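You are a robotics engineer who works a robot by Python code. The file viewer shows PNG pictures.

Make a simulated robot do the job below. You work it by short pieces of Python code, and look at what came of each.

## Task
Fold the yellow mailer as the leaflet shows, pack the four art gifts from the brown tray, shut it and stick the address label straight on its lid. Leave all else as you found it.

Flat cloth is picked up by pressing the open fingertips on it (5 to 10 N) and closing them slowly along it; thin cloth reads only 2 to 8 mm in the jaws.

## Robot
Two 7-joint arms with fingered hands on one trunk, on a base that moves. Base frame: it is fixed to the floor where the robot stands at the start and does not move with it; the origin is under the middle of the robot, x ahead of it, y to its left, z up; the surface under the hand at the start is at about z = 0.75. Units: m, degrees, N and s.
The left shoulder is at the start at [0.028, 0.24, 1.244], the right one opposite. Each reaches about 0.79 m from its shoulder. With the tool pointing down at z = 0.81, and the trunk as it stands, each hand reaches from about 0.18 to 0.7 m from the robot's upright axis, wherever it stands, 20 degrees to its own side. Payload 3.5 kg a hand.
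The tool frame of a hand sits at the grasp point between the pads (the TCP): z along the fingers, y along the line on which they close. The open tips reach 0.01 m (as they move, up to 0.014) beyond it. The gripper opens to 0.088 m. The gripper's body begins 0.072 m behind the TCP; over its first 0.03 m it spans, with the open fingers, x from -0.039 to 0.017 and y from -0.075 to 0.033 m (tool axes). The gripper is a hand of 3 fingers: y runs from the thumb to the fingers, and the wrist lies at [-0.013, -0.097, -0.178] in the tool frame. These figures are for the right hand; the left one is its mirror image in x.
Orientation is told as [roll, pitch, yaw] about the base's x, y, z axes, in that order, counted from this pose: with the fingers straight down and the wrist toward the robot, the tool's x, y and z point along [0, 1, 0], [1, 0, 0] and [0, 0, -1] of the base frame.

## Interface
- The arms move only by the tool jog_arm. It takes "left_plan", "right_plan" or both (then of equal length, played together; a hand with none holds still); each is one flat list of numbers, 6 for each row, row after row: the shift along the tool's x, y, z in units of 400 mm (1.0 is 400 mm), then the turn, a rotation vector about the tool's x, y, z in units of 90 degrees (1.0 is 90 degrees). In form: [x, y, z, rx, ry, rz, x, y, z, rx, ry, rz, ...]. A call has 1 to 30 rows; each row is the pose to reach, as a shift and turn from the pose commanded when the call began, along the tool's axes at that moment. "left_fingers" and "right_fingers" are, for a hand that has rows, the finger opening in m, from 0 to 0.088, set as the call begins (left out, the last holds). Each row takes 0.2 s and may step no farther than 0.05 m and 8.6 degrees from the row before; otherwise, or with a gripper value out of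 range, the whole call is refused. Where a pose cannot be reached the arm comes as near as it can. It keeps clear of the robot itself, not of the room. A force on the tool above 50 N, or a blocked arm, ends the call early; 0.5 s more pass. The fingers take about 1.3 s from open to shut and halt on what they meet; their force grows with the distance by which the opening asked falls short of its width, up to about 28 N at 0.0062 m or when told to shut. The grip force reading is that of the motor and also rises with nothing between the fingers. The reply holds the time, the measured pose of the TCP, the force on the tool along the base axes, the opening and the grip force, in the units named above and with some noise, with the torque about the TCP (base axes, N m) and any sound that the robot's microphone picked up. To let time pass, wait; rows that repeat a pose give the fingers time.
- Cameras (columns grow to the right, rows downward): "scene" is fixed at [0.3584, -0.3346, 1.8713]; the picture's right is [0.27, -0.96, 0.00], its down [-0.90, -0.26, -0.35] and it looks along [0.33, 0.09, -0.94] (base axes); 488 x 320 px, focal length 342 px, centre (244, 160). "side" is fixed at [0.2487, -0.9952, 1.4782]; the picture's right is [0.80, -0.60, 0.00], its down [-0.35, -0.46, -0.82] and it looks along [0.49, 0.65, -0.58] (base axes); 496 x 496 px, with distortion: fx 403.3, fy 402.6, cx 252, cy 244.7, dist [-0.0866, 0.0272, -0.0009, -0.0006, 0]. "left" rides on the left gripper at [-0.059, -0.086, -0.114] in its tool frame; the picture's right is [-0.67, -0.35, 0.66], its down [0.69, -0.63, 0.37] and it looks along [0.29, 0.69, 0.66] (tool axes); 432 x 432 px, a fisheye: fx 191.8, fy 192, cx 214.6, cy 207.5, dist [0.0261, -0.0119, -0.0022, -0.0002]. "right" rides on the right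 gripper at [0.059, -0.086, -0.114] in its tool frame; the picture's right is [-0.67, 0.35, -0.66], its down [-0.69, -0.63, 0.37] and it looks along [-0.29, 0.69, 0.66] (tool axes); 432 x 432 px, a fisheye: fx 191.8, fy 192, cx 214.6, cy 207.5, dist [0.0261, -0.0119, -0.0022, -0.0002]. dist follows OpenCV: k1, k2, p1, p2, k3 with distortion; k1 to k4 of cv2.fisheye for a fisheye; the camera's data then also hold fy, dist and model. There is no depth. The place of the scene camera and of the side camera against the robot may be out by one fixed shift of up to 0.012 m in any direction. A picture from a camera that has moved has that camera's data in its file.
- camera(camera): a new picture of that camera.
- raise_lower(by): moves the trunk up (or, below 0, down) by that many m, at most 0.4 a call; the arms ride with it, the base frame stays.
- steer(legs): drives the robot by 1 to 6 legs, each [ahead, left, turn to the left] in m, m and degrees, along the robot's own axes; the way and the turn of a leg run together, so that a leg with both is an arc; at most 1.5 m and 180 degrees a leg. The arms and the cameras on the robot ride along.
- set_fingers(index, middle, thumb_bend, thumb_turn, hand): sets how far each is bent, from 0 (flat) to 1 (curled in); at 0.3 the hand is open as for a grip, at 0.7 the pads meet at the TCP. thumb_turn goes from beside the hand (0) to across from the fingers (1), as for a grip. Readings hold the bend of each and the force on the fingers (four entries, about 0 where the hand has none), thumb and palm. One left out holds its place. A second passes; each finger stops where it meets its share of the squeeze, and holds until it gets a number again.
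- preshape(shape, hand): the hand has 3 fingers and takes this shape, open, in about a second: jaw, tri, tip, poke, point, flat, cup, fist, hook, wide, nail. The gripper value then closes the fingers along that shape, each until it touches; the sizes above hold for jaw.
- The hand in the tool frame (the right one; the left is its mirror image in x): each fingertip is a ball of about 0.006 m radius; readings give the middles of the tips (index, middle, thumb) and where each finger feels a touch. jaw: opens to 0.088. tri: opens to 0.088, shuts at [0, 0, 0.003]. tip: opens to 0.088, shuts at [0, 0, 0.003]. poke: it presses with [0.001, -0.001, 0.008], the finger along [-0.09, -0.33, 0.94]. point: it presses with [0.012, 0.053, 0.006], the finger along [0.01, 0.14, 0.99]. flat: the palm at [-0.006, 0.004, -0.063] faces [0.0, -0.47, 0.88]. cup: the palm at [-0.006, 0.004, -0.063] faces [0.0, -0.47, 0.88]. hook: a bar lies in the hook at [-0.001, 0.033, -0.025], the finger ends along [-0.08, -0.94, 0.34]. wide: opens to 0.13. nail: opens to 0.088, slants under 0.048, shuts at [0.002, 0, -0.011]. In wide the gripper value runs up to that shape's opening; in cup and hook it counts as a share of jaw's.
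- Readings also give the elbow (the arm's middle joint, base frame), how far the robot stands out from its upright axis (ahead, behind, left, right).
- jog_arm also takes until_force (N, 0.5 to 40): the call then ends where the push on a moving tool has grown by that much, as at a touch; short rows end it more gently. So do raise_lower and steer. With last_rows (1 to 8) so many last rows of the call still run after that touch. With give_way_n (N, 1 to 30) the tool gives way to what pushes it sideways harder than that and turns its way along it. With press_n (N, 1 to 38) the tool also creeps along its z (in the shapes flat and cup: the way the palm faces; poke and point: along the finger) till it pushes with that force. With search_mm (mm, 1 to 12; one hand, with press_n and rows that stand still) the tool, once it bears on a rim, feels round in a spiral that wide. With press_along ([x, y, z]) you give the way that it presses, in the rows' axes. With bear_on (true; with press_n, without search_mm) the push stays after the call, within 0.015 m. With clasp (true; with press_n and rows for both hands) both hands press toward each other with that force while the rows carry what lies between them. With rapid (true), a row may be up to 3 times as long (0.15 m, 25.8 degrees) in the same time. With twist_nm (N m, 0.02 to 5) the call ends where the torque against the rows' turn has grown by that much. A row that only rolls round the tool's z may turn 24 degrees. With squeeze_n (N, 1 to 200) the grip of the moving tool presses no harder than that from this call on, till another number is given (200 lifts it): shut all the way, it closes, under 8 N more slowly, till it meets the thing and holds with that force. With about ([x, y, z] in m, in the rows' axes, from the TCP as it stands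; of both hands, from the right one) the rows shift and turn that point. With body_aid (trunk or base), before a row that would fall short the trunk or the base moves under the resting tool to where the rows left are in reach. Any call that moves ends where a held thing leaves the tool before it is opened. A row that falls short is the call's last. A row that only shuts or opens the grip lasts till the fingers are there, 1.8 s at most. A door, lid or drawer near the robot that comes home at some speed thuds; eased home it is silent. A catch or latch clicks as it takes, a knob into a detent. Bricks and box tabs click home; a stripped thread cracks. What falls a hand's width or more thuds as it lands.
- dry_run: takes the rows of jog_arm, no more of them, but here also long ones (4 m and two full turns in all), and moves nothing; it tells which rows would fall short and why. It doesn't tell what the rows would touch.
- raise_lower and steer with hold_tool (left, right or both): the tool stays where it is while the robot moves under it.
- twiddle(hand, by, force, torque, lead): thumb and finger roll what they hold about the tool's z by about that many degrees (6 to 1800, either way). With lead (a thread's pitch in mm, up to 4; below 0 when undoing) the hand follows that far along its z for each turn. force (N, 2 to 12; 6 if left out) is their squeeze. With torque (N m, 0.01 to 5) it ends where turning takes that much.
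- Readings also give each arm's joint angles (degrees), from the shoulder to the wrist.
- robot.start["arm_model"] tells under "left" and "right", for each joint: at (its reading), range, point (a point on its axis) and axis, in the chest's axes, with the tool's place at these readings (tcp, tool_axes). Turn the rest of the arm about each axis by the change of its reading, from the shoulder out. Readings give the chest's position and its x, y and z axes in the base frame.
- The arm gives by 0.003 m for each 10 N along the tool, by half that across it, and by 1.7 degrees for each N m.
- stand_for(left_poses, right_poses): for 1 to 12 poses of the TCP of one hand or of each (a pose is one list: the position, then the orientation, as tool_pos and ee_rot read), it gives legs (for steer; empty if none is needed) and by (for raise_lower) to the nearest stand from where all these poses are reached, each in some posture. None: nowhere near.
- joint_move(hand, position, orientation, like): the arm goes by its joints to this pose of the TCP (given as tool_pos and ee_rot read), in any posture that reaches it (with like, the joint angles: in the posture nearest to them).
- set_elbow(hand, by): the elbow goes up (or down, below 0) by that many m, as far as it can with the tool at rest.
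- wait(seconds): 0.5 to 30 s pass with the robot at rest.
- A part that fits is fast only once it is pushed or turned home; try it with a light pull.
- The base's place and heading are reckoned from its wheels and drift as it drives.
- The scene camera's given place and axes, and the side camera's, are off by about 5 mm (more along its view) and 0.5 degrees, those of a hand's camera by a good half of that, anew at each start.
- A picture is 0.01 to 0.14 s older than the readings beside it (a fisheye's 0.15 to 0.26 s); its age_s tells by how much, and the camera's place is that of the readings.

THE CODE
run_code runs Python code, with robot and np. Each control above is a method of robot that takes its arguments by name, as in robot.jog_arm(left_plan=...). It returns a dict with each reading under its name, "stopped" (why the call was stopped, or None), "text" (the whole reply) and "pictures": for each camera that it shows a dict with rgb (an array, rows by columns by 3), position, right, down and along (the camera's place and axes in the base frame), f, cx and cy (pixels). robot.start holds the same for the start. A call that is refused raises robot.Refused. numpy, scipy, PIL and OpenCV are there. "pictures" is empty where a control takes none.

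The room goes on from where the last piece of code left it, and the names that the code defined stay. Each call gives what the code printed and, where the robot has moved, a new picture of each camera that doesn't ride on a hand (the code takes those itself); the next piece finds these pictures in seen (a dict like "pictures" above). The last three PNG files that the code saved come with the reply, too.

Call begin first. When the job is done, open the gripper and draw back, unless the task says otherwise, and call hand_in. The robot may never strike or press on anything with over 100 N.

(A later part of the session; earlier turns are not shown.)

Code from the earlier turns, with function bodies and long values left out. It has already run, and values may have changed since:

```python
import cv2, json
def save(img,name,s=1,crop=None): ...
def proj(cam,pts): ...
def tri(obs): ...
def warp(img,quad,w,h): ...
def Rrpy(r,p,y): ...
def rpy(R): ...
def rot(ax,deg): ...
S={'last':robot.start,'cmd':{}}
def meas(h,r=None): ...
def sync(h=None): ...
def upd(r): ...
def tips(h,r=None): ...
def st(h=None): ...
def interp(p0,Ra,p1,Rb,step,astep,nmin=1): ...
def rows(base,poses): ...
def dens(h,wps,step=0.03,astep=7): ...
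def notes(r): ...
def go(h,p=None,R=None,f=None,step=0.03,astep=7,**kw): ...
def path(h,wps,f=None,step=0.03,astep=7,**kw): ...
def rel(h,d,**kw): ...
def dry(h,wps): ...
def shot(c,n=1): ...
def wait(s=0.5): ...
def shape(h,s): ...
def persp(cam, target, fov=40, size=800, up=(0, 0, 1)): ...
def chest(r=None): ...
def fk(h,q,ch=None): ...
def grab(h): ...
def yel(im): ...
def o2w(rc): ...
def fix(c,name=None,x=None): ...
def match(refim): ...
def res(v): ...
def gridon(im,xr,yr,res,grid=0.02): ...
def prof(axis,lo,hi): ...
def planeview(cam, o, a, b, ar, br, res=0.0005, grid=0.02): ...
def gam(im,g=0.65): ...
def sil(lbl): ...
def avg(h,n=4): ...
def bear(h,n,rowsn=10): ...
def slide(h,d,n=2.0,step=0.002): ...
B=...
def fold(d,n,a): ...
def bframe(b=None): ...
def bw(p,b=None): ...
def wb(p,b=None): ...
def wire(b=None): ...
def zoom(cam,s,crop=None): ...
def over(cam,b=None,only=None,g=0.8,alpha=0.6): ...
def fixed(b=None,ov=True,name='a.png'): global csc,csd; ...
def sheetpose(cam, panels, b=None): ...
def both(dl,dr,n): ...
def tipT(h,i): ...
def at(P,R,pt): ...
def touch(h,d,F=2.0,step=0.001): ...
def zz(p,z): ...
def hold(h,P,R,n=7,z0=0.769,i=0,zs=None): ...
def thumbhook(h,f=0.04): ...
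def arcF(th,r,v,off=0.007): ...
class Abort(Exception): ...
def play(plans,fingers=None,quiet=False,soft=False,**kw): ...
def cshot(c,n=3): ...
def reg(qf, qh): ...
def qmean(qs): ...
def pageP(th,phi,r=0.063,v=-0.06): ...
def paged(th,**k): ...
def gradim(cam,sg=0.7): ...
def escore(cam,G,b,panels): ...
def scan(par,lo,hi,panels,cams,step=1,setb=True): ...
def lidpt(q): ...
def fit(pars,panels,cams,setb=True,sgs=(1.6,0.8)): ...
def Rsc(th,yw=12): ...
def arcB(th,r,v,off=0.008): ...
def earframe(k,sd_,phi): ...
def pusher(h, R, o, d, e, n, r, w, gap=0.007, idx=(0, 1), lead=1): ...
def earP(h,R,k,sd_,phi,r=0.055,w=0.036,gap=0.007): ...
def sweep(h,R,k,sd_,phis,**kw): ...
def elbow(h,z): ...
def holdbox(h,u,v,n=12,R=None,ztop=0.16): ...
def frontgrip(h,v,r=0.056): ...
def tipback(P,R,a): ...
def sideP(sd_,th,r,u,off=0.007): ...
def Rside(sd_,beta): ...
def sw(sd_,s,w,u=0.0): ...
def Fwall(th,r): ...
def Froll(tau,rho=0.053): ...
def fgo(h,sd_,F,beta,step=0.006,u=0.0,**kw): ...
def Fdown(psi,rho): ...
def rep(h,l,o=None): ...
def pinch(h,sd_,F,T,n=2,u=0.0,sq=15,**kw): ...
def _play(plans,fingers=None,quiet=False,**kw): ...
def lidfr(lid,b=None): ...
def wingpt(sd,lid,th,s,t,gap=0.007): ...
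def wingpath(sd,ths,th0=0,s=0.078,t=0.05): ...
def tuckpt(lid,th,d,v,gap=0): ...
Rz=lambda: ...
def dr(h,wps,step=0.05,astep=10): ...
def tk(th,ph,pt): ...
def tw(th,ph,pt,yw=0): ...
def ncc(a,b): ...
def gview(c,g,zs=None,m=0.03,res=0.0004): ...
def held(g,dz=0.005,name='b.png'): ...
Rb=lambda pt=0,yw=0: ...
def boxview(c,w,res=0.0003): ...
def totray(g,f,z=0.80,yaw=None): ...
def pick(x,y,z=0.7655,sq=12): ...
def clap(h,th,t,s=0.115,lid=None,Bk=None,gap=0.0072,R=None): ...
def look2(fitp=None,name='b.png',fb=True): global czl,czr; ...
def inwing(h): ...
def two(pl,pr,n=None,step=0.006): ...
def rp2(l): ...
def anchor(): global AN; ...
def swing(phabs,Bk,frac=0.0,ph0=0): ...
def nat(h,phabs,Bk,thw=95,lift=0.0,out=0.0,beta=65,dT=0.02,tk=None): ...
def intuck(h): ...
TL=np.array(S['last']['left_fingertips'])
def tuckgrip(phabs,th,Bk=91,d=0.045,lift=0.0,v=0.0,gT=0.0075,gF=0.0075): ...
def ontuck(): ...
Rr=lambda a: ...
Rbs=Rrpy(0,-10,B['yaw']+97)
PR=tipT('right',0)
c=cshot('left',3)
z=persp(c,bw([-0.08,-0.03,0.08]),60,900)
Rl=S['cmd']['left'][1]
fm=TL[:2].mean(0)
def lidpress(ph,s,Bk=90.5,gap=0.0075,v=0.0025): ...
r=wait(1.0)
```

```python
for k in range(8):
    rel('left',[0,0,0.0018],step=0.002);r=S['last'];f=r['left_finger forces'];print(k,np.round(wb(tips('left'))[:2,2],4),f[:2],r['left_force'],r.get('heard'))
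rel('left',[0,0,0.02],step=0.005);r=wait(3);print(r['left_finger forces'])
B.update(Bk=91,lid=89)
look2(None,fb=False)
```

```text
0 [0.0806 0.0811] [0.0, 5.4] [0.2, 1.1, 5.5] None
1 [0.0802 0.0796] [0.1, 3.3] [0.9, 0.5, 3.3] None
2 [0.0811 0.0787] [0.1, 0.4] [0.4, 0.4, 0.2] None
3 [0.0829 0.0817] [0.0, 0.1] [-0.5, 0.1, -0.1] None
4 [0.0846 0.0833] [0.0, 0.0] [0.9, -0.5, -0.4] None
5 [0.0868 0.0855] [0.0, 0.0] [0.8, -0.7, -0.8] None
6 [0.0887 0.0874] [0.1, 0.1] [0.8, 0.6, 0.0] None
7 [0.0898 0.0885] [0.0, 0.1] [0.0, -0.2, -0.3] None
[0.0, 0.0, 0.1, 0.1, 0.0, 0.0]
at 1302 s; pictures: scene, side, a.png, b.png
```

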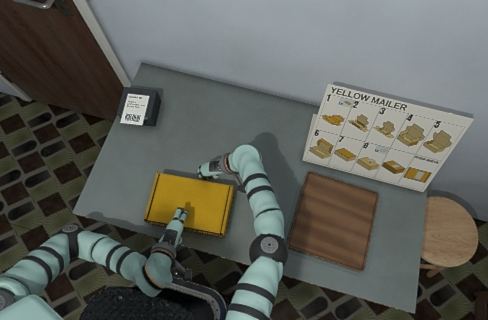

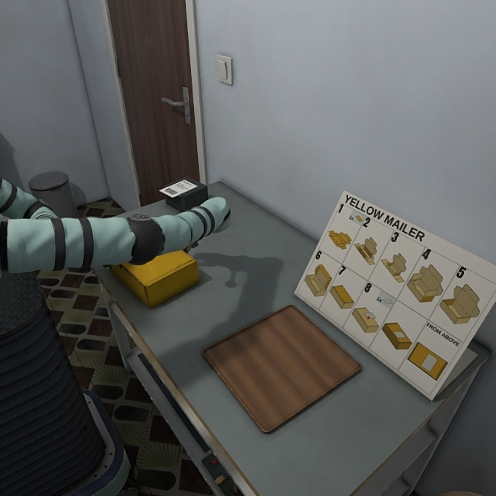

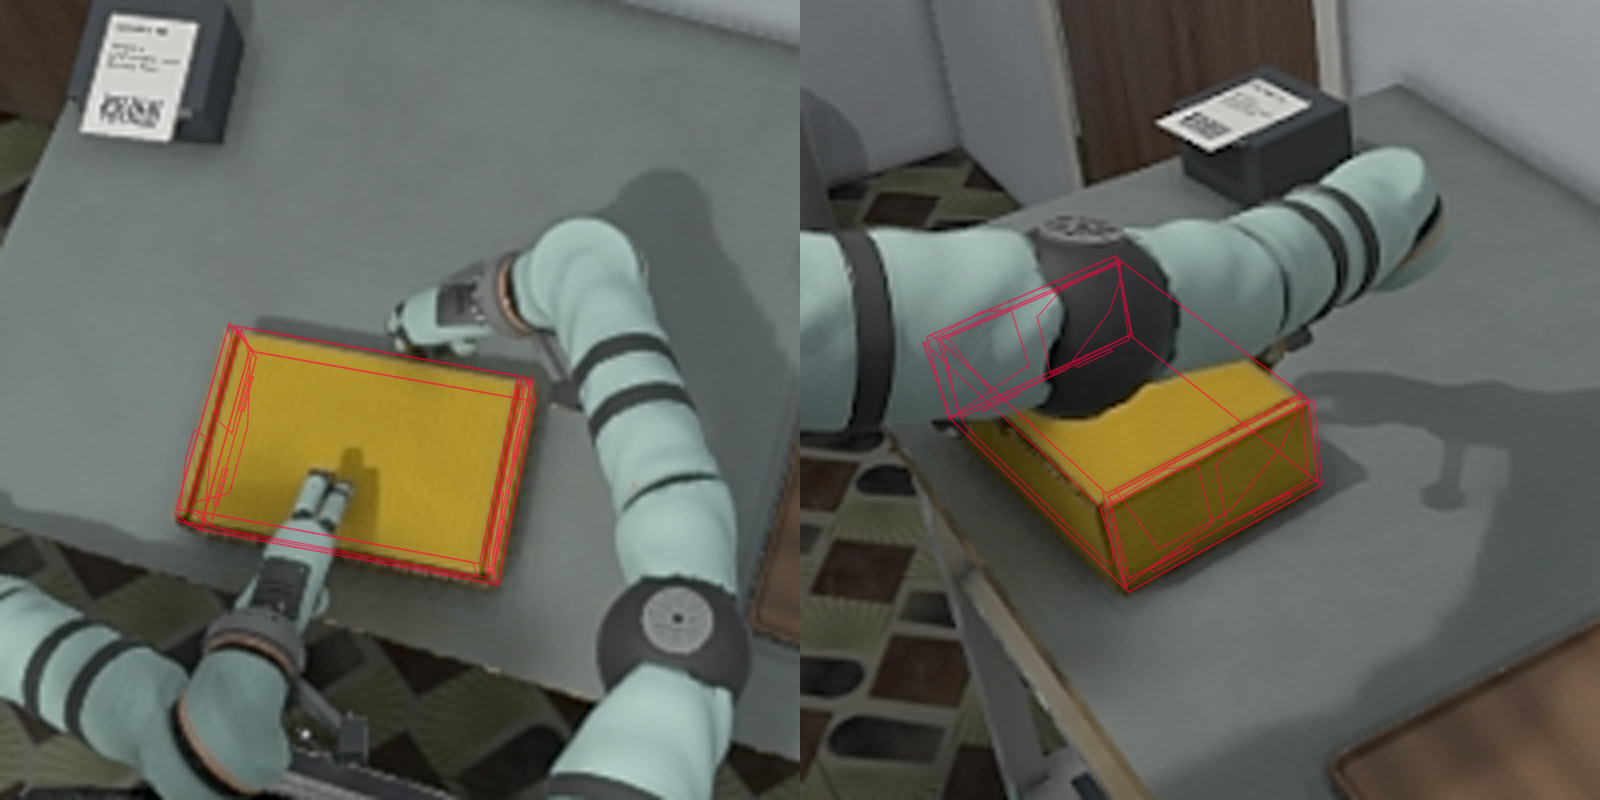

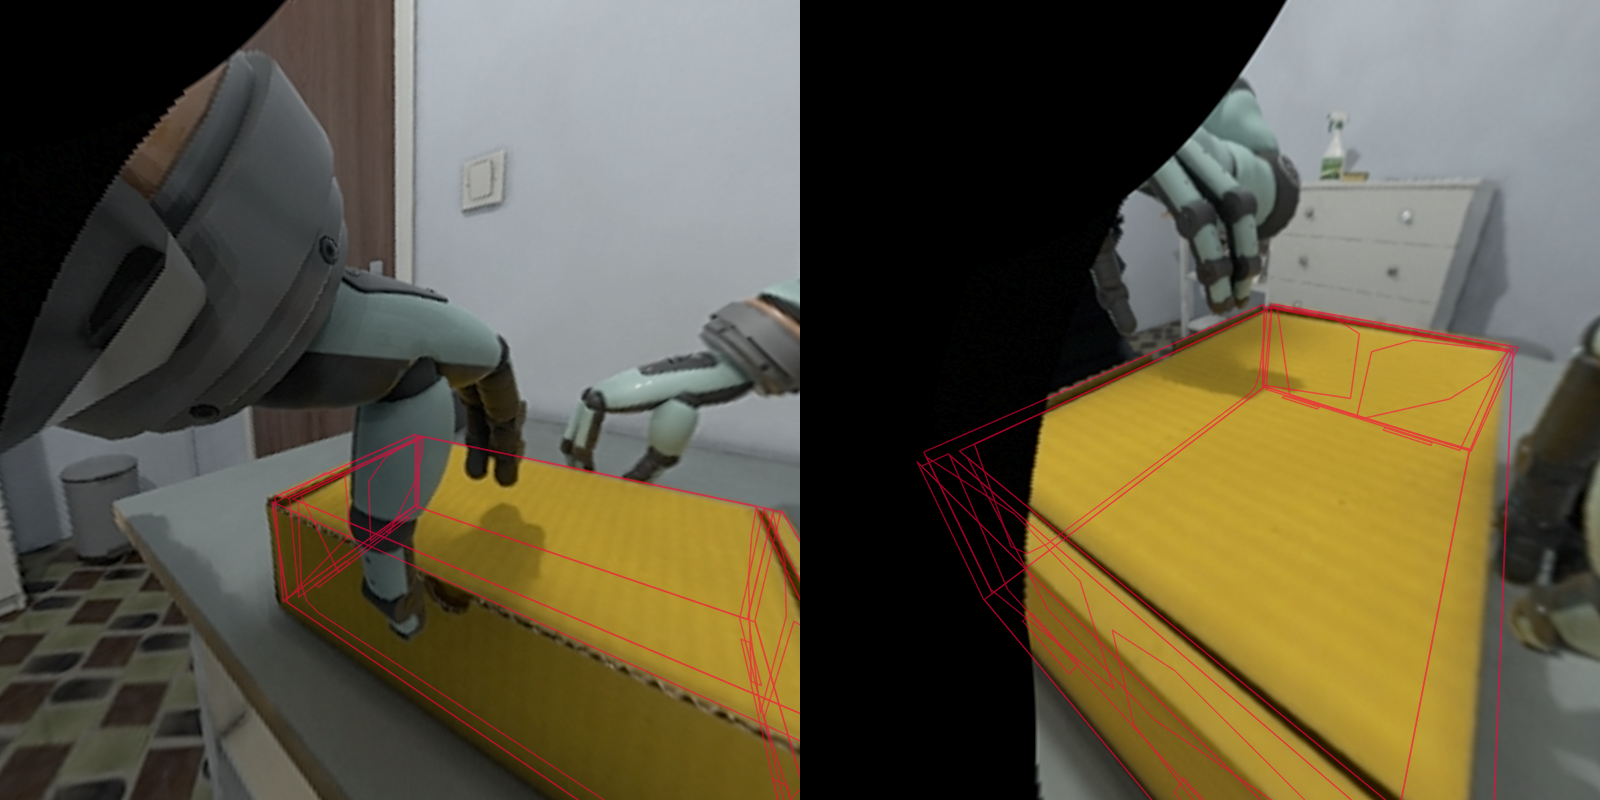

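```python
path('right',[(at(bw([0.105,-0.03,0.06]),Rbs,PR),Rbs),(at(bw([0.105,-0.06,0.13]),Rbs,PR),Rbs)],step=0.015)
wps=[(bw([0.04,-0.2,0.15]),Rrpy(0,-10,60)),([0.56,-0.40,0.90],Rrpy(0,0,20))]
dr('right',wps);path('right',wps,f=0.088)
wps=[(bw([-0.04,0.02,0.14]),Rb(-12)),([0.58,0.08,0.92],Rrpy(0,-15,0)),([0.68,0.22,0.93],Rrpy(0,-20,0))]
dr('left',wps);path('left',wps,f=0.088);wait(0.5);st()
lv=[cshot('left',3)]
save(lv[0]['rgb'],'b.png',2);fixed()
```

```text
10 every row is in reach
10 every row is in reach
L p [0.6812, 0.2156, 0.9312] rot [0.6, -19.8, -0.7] F [0.1, -0.6, -0.6] w 0.0836 ff [0.1, 0.0, 0.0, 0.1, 0.1, 0.1] q [41, 70, -34, 109, 48, -62, 71]
R p [0.5616, -0.3993, 0.899] rot [0.2, -0.3, 20.3] F [-1.0, -0.7, 0.8] w 0.0828 ff [0.0, 0.0, 0.1, 0.0, 0.1, 0.0] q [50, 89, -54, 122, 76, -51, 52]
at 1313 s; pictures: scene, side, b.png, a.png
```

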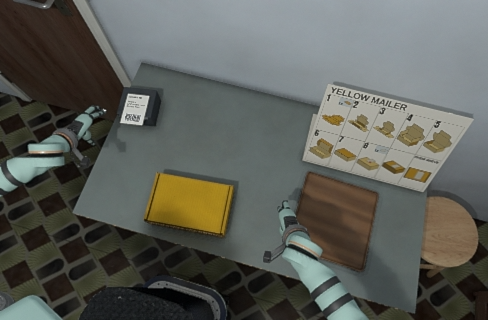

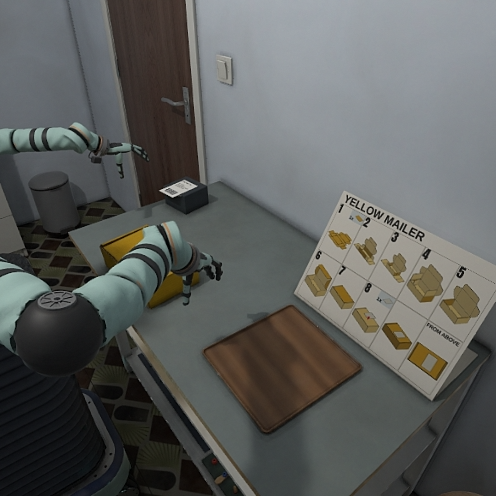

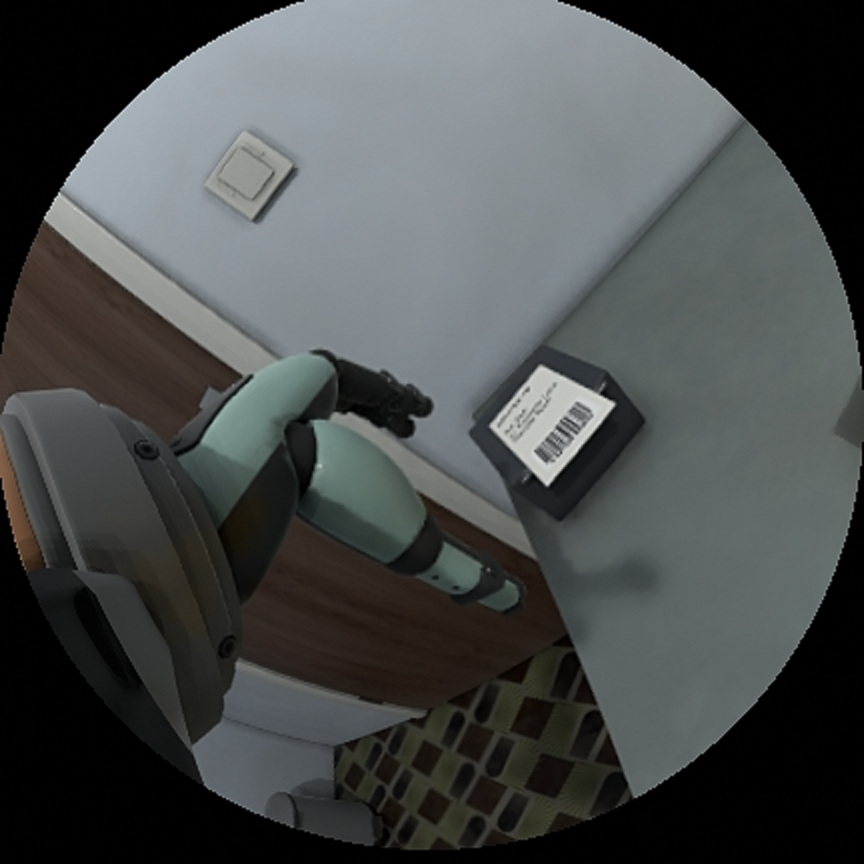

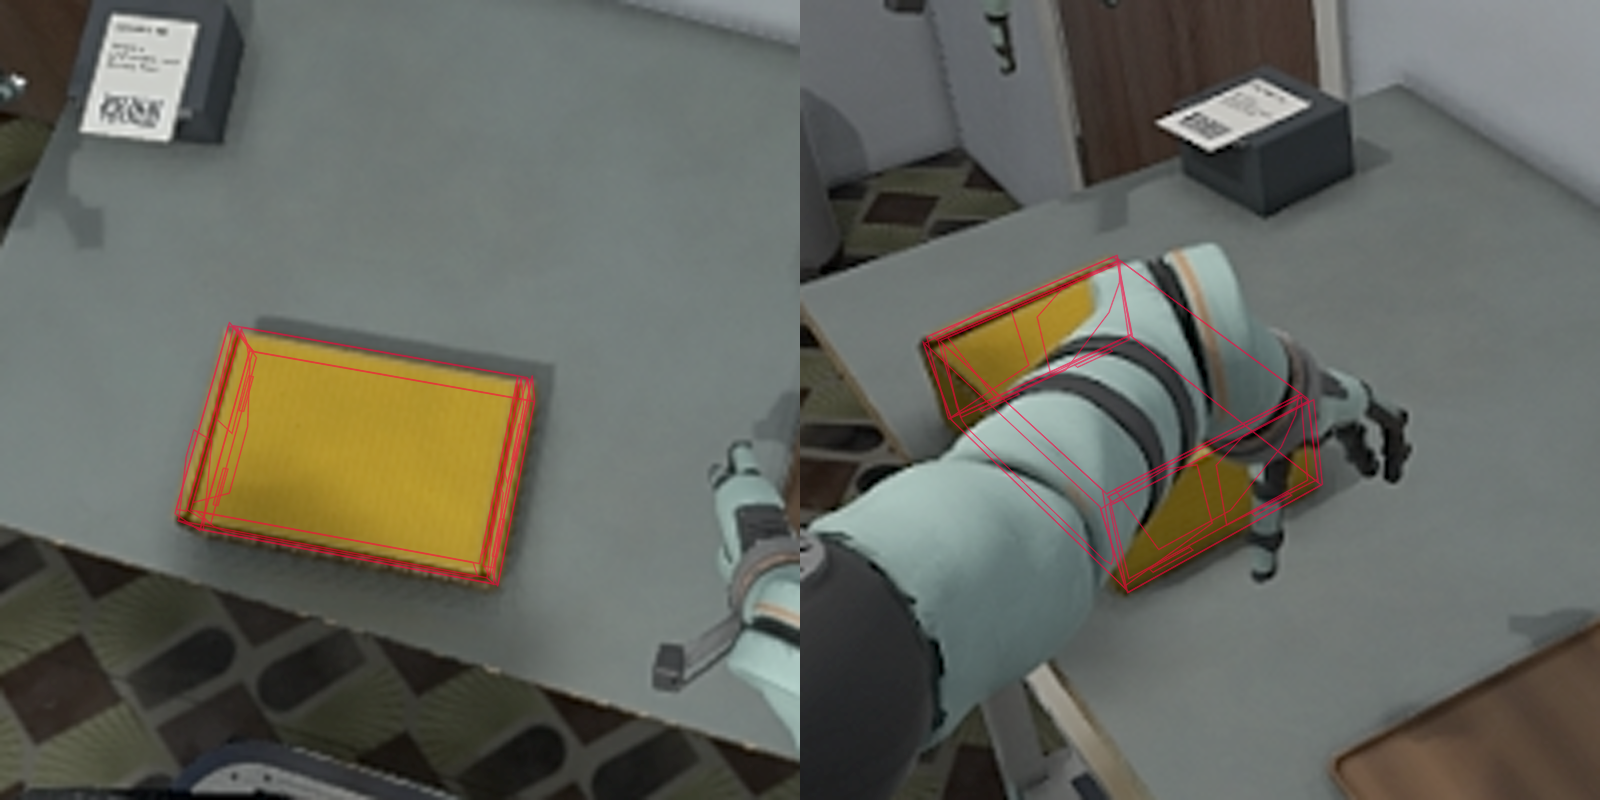

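```python
for P,R in [([0.76,0.27,0.93],Rrpy(0,-10,0)),([0.70,0.24,0.86],Rrpy(0,-50,0)),([0.70,0.10,0.86],Rrpy(0,-50,15))]:
    go('left',P,R);wait(0.6);lv.append(cshot('left',3));print(np.round(lv[-1]['position'],3))
st('left')
lz=[persp(v,[0.82,0.195,0.825],50 if i!=1 else 60,700) for i,v in enumerate(lv)]
save(np.vstack([np.hstack([gam(z['rgb'],0.8) for z in lz[:2]]),np.hstack([gam(z['rgb'],0.8) for z in lz[2:]])]),'a.png')
```

```text
[0.661 0.21  1.03 ]
[0.559 0.18  0.869]
[0.577 0.007 0.871]
L p [0.7001, 0.0984, 0.8607] rot [0.8, -49.8, 14.2] F [0.2, -0.5, 0.2] w 0.0836 ff [0.0, 0.0, 0.0, 0.1, 0.1, 0.0] q [21, 10, -16, 98, -40, -50, 76]
at 1319 s; pictures: scene, side, a.png
```

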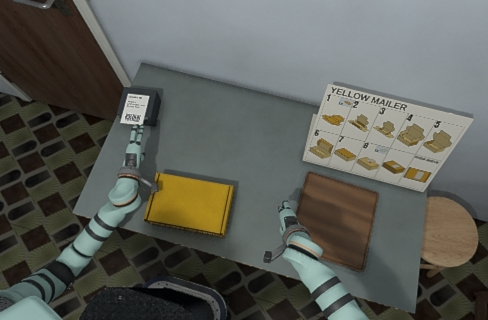

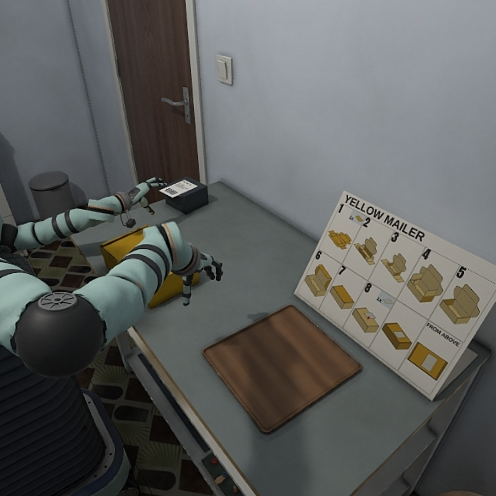

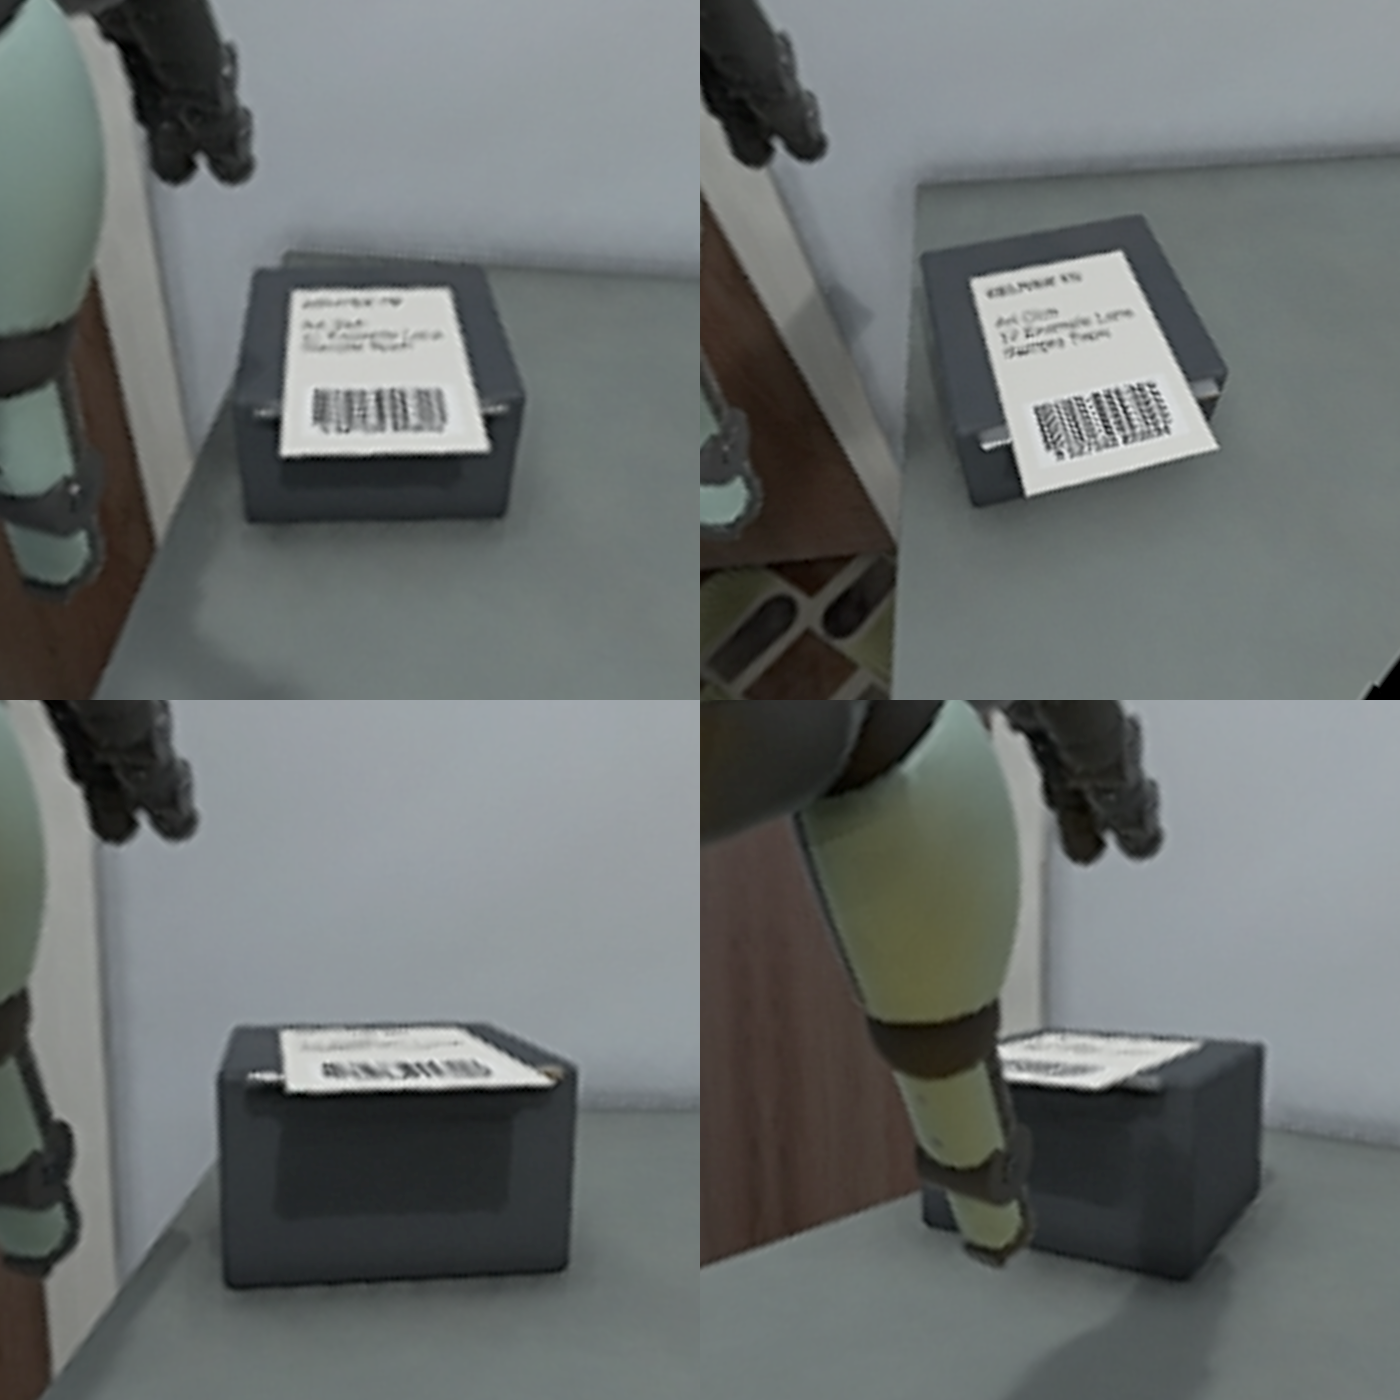

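```python
def quad(img,seed,thr=None):
    g=cv2.GaussianBlur(img,(0,0),1.0).astype(float).min(2)
    hi=np.percentile(g[seed[1]-6:seed[1]+6,seed[0]-25:seed[0]+25],90);thr=thr or hi*0.68
    m=(g>thr).astype(np.uint8);m=cv2.morphologyEx(m,cv2.MORPH_OPEN,np.ones((3,3),np.uint8))
    cs,_=cv2.findContours(m,cv2.RETR_EXTERNAL,cv2.CHAIN_APPROX_NONE)
    c=[c for c in cs if cv2.pointPolygonTest(c,(float(seed[0]),float(seed[1])),False)>=0][0][:,0,:].astype(float)
    return c
def refq(c,q0,tol=5):
    q0=np.array(q0,float);L=[]
    for i in range(4):
        a,b=q0[i],q0[(i+1)%4];d=(b-a)/np.linalg.norm(b-a);n=np.array([-d[1],d[0]]);t=(c-a)@d/np.linalg.norm(b-a)
        s=c[(np.abs((c-a)@n)<tol)&(t>0.08)&(t<0.92)]
        if len(s)<5: L.append((a,d));continue
        vx,vy,x0,y0=cv2.fitLine(s.astype(np.float32),cv2.DIST_HUBER,0,0.01,0.01).ravel();L.append((np.array([x0,y0]),np.array([vx,vy])))
    o=[]
    for i in range(4):
        (a,d),(b,e)=L[i-1],L[i];k=np.linalg.solve(np.c_[d,-e],b-a);o.append(a+d*k[0])
    return np.array(o)
Q0=[[(279,456),(491,453),(452,288),(290,290)],[(327,497),(519,448),(422,250),(270,277)],[(287,392),(559,385),(463,329),(281,331)]]
seeds=[(380,370),(400,365),(400,355)]
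Q=[refq(quad(z['rgb'],s),q) for z,s,q in zip(lz,seeds,Q0)];print(np.round(Q,1))
for j in range(4):
    obs=[(lz[i],Q[i][j]) for i in range(3)]
    print(j,tri(obs))
    if j==1: print('  with v3',tri(obs+[(lz[3],(413,389))]))
sc=zoom(cshot('scene',4),8,(110,80,170,140));sd=zoom(cshot('side',4),8,(155,165,215,225))
save(np.hstack([sc['rgb'],sd['rgb']]),'a.png')
```

```text
[[[280.4 453.9]
  [488.6 449.7]
  [447.9 288.8]
  [292.  290.9]]

 [[326.4 495.1]
  [518.  447.5]
  [420.3 251.1]
  [270.4 279.4]]

 [[286.7 389.9]
  [554.  382.3]
  [456.9 328.5]
  [280.8 332.2]]]
0 (array([0.75417314, 0.20948671, 0.82497898]), [0.0013, 0.0005, 0.0013])
1 (array([0.7664311 , 0.13592822, 0.82535201]), [0.0011, 0.0005, 0.0009])
  with v3 (array([0.76943855, 0.13449051, 0.82357575]), [0.0024, 0.0014, 0.0013, 0.0029])
2 (array([0.87787948, 0.154391  , 0.82481331]), [0.0012, 0.0006, 0.0017])
3 (array([0.86562471, 0.22821301, 0.82452586]), [0.0015, 0.0003, 0.0017])
at 1319 s; pictures: a.png
```

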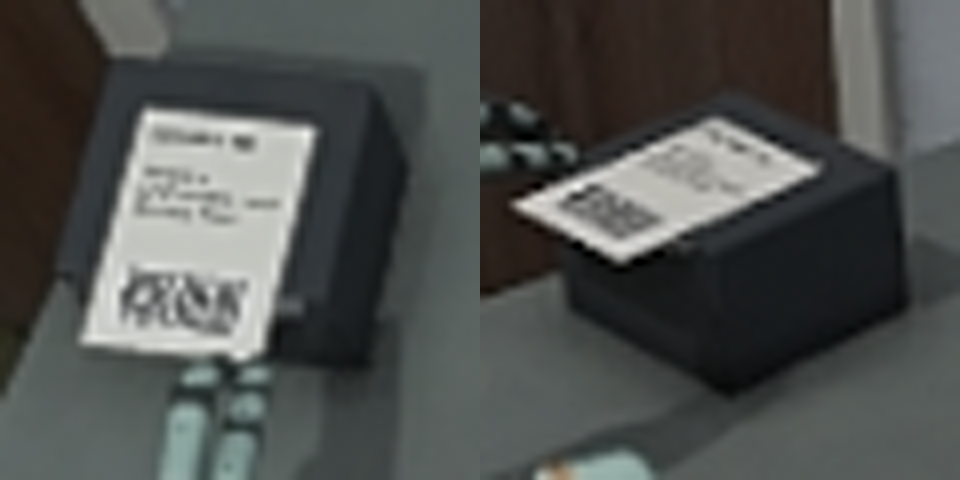

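```python
LB=dict(c=np.array([0.8160,0.1820,0.8247]),yaw=9.45,L=0.113,W=0.0746)
def lf(p):
    return (np.asarray(p)-LB['c'])@rot('z',LB['yaw'])
for nm,ob in [('barL',[(lz[0],(254,411)),(lz[1],(281,443)),(lz[2],(248,376))]),('barR',[(lz[0],(508,407)),(lz[1],(517,388)),(lz[3],(461,381))]),
              ('footR',[(lz[0],(505,517)),(lz[2],(567,570)),(lz[3],(490,579))]),('footL',[(lz[0],(246,521)),(lz[1],(277,508)),(lz[2],(226,588))])]:
    p,e=tri(ob);print(nm,np.round(lf(p),4),e)
go('right',[0.66,-0.74,0.90],Rrpy(0,-15,-25),step=0.04);wait(0.6)
c=cshot('right',4);save(c['rgb'],'a.png',2)
z=persp(c,[0.835,-0.79,0.80],45,900);save(z['rgb'],'b.png');zleaf=z
```

```text
barL [-0.0307  0.0488 -0.001 ] [0.0015, 0.0007, 0.0018]
barR [-0.0298 -0.0492 -0.0015] [0.0008, 0.0005, 0.0003]
footR [-0.0231 -0.0586 -0.0724] [0.0012, 0.0006, 0.0007]
footL [-0.0241  0.0572 -0.0717] [0.0022, 0.0009, 0.0014]
at 1322 s; pictures: scene, side, a.png, b.png
```

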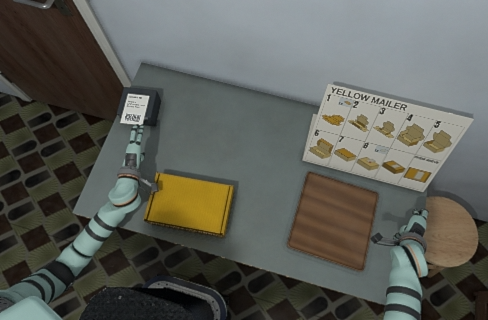

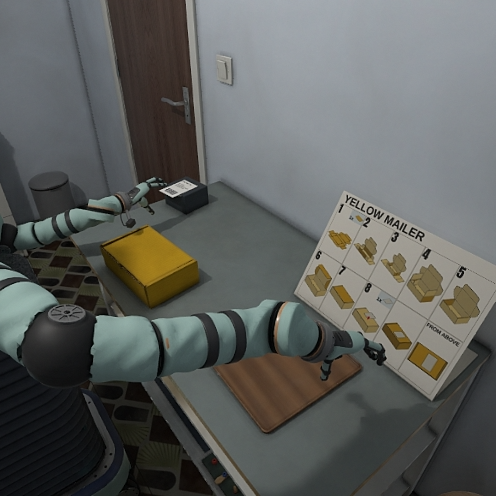

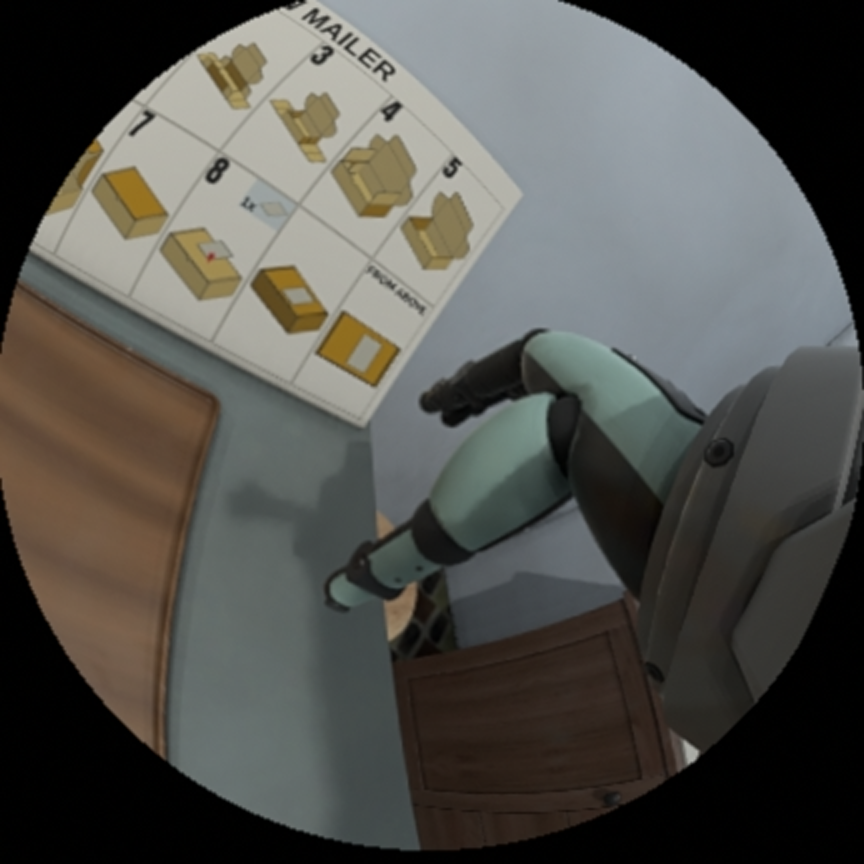

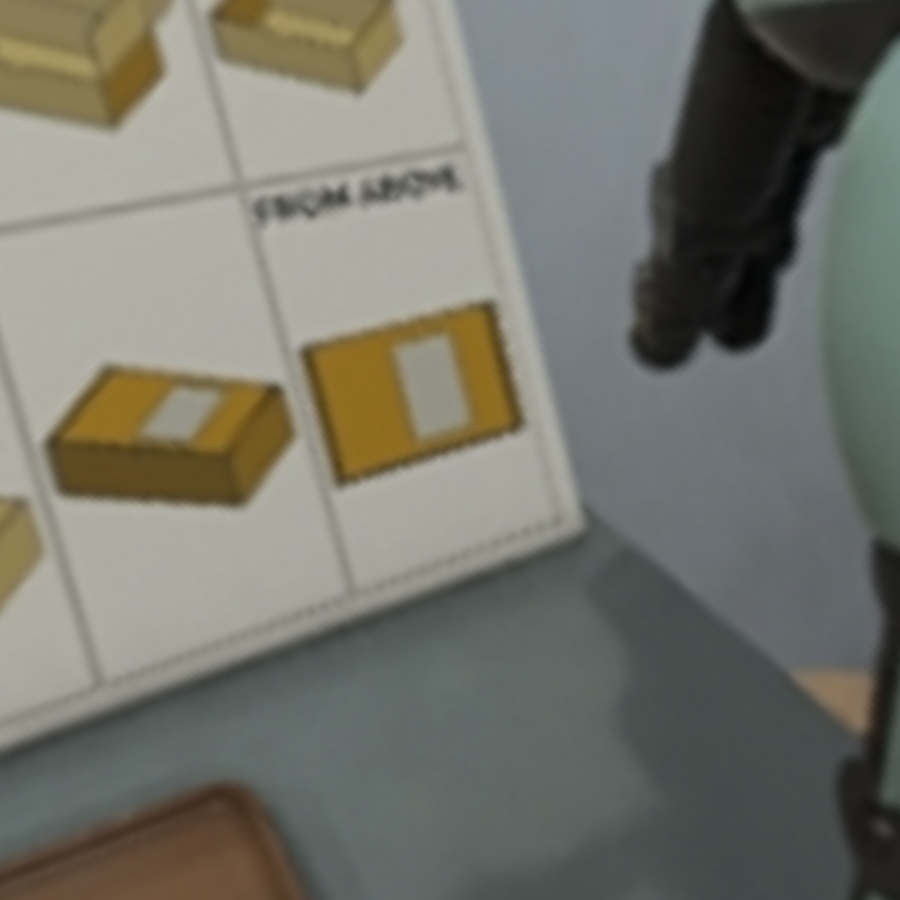

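```python
Hm=cv2.getPerspectiveTransform(np.float32([(301,350),(496,301),(524,427),(338,487)]),np.float32([(0.079,0.125),(0.079,-0.125),(-0.079,-0.125),(-0.079,0.125)]))
q=cv2.perspectiveTransform(np.float32([[(392,343),(449,331),(471,426),(417,442)]]),Hm)[0];print(np.round(q,4),q.mean(0))
go('right',[0.58,-0.45,0.90],Rrpy(0,-5,10),step=0.04)
def lw(p): return LB['c']+rot('z',LB['yaw'])@np.array(p,float)
Rk=Rrpy(0,-62,LB['yaw'])
wps=[(lw([-0.11,0,0.01]),Rk),(lw([-0.044,0,0]),Rk),(lw([-0.04,0,0.04]),Rk),(lw([-0.10,0,0.08]),Rk),(bw([0.03,0.1,0.17]),Rb(-62)),(bw([-0.03,-0.025,0.15]),Rb(-62)),(bw([-0.035,-0.025,0.115]),Rb(-62))]
dr('left',wps,0.03,7)
dr('left',wps[:-1]+[(bw([-0.035,-0.025,0.115]),Rb(-62)),(bw([-0.045,-0.025,0.10]),Rb(-72))],0.03,7)
print(S['last'].get('robot stands out'),[k for k in S['last'] if 'left' not in k and 'right' not in k])
```

```text
[[ 0.0616  0.0191]
 [ 0.0585 -0.0547]
 [-0.0578 -0.0544]
 [-0.0568  0.0186]] [ 0.00136931 -0.01783685]
26 every row is in reach
28 every row is in reach
None ['stopped', 'text', 'time', 'robot x, y, heading', 'stands out', 'chest position', 'chest axes', 'pictures']
at 1324 s; pictures: scene, side
```

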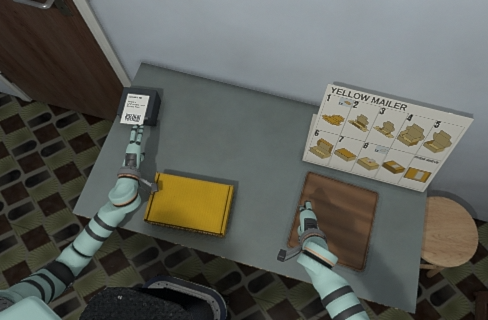

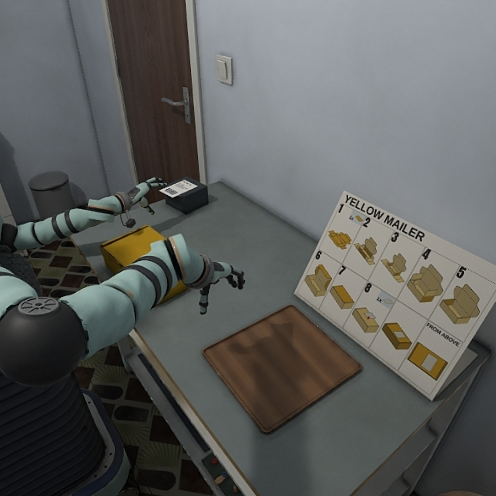

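```python
pz=np.array([0.001,0,0.003])
path('left',[(at(lw([-0.115,0,0.015]),Rk,pz),Rk)],f=0.03);st('left');print(S['last']['left_elbow'])
go('left',at(lw([-0.075,0,0.0]),Rk,pz),step=0.01);wait(0.6);st('left');print(np.round(lf(tips('left')),4))
def labover(z,c=None,R=None,col=(255,0,60)):
    c=LB['c'] if c is None else c;R=rot('z',LB['yaw']) if R is None else R
    P=c+np.array([[-1,1,0],[-1,-1,0],[1,-1,0],[1,1,0]])*[LB['L']/2,LB['W']/2,0]@R.T
    im=gam(z['rgb'],0.8).copy();q=proj(z,P);cv2.polylines(im,[np.round(q*16).astype(np.int32)],True,col,1,cv2.LINE_AA,4);return im
def lablook(tg,c=None,R=None,fov=55):
    global zl,zs_,zc
    zl=persp(cshot('left',3),tg,fov,700);sdc=cshot('side',4);scc=cshot('scene',4)
    zs_=persp(sdc,tg,9,700);zc=persp(scc,tg,12,700,up=(1,0,0))
    save(np.hstack([labover(z,c,R) for z in (zl,zs_,zc)]),'a.png')
lablook(lw([-0.03,0,0]))
```

```text
L p [0.7021, 0.1635, 0.8416] rot [0.4, -61.7, 8.5] F [-0.1, 0.1, 0.0] w 0.0298 ff [0.1, 0.0, 0.0, 0.0, 0.0, 0.1] q [17, 20, -15, 90, -74, -33, 110]
[0.225, 0.2289, 0.8578]
L p [0.7396, 0.1679, 0.8263] rot [0.4, -61.7, 8.5] F [-0.3, 0.6, 0.3] w 0.0302 ff [0.0, 0.1, 0.0, 0.0, 0.0, 0.0] q [24, 21, -16, 78, -82, -34, 121]
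[[-0.0649 -0.0069  0.019 ]
 [-0.0649  0.0073  0.0186]
 [-0.0852 -0.0011 -0.0189]]
at 1328 s; pictures: scene, side
```

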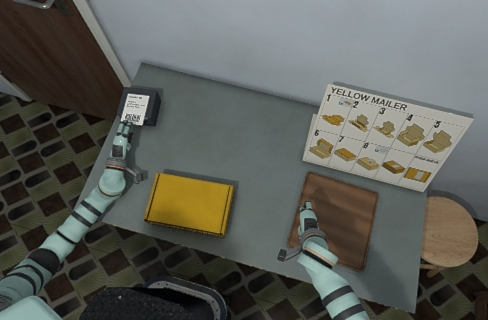

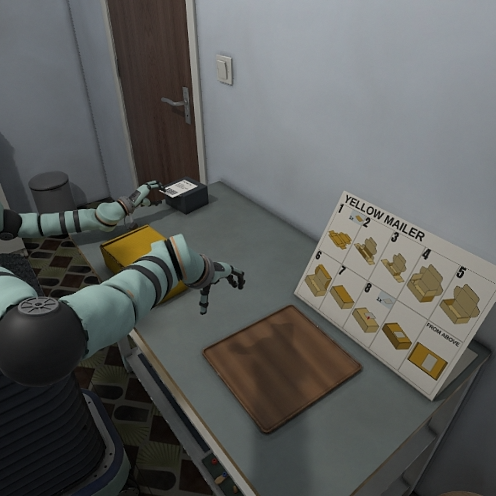

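```python
lablook(lw([-0.03,0,0]))
import os,time
print([(f,os.path.getsize(f),round(time.time()-os.path.getmtime(f),1)) for f in os.listdir('.') if f.endswith('.png')])
```

```text
[('a.png', 889395, 0.0), ('c.png', 1019283, 333.7), ('b.png', 411511, 77.2)]
at 1328 s; pictures: none, as the robot has not moved
```

View a.png

```text
The path a.png is not an absolute path, it should start with `/`. Maybe you meant /a.png?
```

```python
print(os.getcwd())
def lablook(tg,c=None,R=None,fov=55):
    global zl,zs_,zc
    zl=persp(cshot('left',3),tg,fov,700);sdc=cshot('side',4);scc=cshot('scene',4)
    zs_=persp(sdc,tg,9,700);zc=persp(scc,tg,12,700,up=(1,0,0))
    save(labover(zl,c,R),'a.png');save(np.hstack([labover(z,c,R) for z in (zs_,zc)]),'b.png')
lablook(lw([-0.03,0,0]))
```

```text
/workdir/runs/start0
at 1328 s; pictures: a.png, b.png
```

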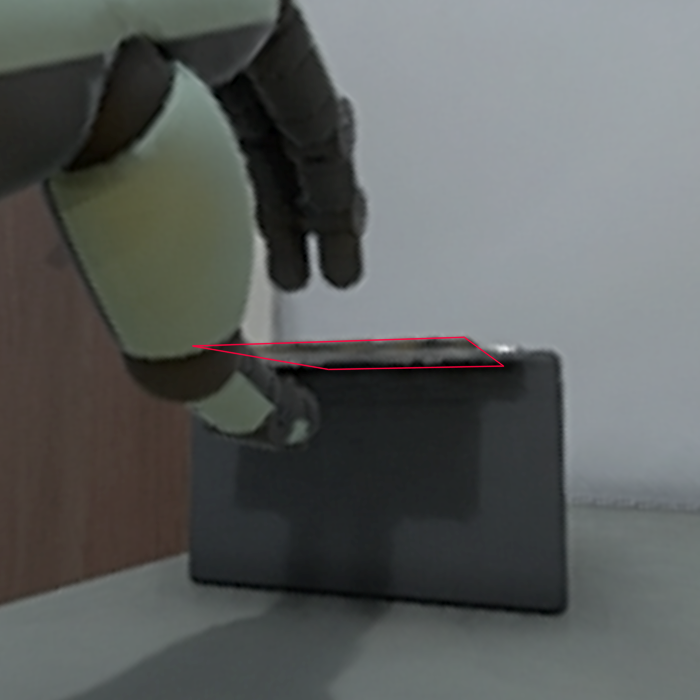

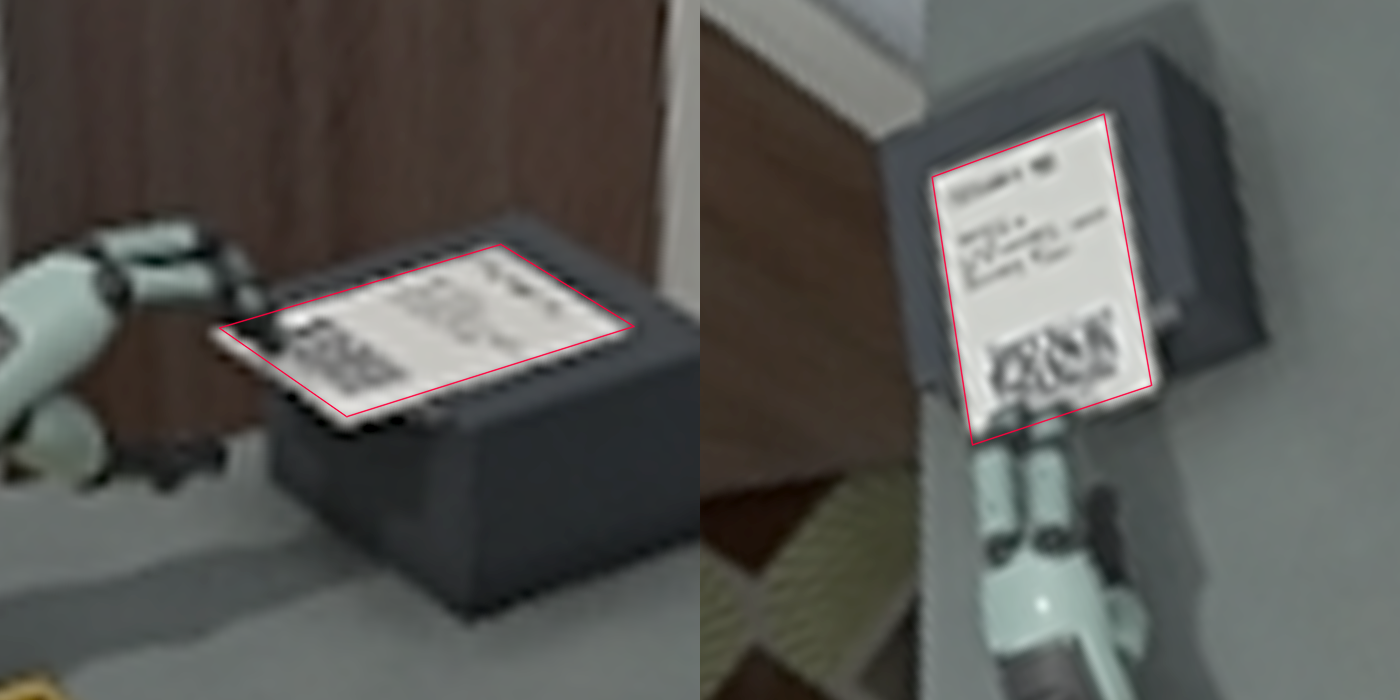

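```python
go('left',at(lw([-0.0435,0,0.0003]),Rk,pz),step=0.006);st('left');print(np.round(lf(tips('left')),4))
go('left',f=0.012);print(np.round(lf(tips('left')),4));st('left')
p,R=S['cmd']['left'];play({'left':[(p,R)]*5},{'left':0.0},squeeze_n=6)
wait(0.6);st('left');print(np.round(lf(tips('left')),4),S['last']['left_touch'],S['last']['left_torque'])
lablook(lw([-0.02,0,0]))
```

```text
L p [0.7704, 0.1729, 0.8257] rot [0.5, -61.7, 8.5] F [-0.6, 0.4, -0.7] w 0.0302 ff [0.1, 0.0, 0.0, 0.0, 0.1, 0.0] q [30, 21, -17, 69, -85, -34, 128]
[[-0.0336 -0.007   0.0184]
 [-0.0338  0.0072  0.018 ]
 [-0.054  -0.0012 -0.0195]]
[[-0.0389 -0.0074  0.0105]
 [-0.039   0.0066  0.0101]
 [-0.0496 -0.0022 -0.0128]]
L p [0.7703, 0.1726, 0.826] rot [0.4, -61.7, 8.5] F [0.4, -0.2, 0.1] w 0.0118 ff [0.0, 0.1, 0.1, 0.1, 0.0, 0.1] q [30, 21, -17, 69, -85, -34, 128]
L p [0.7702, 0.1727, 0.826] rot [1.0, -62.0, 8.2] F [0.8, -0.4, 0.7] w 0.0001 ff [3.9, 3.1, 0.1, 0.0, 7.3, 0.0] q [30, 21, -18, 69, -86, -34, 128]
[[-0.0421 -0.0058  0.006 ]
 [-0.0405  0.0085  0.0058]
 [-0.0473 -0.0015 -0.0043]] [[-0.0039, 0.0019, 0.0053], [0.0109, 0.0034, 0.0076], [0.0004, -0.0046, -0.0071]] [0.05, -0.11, -0.04]
at 1333 s; pictures: scene, side, a.png, b.png
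```

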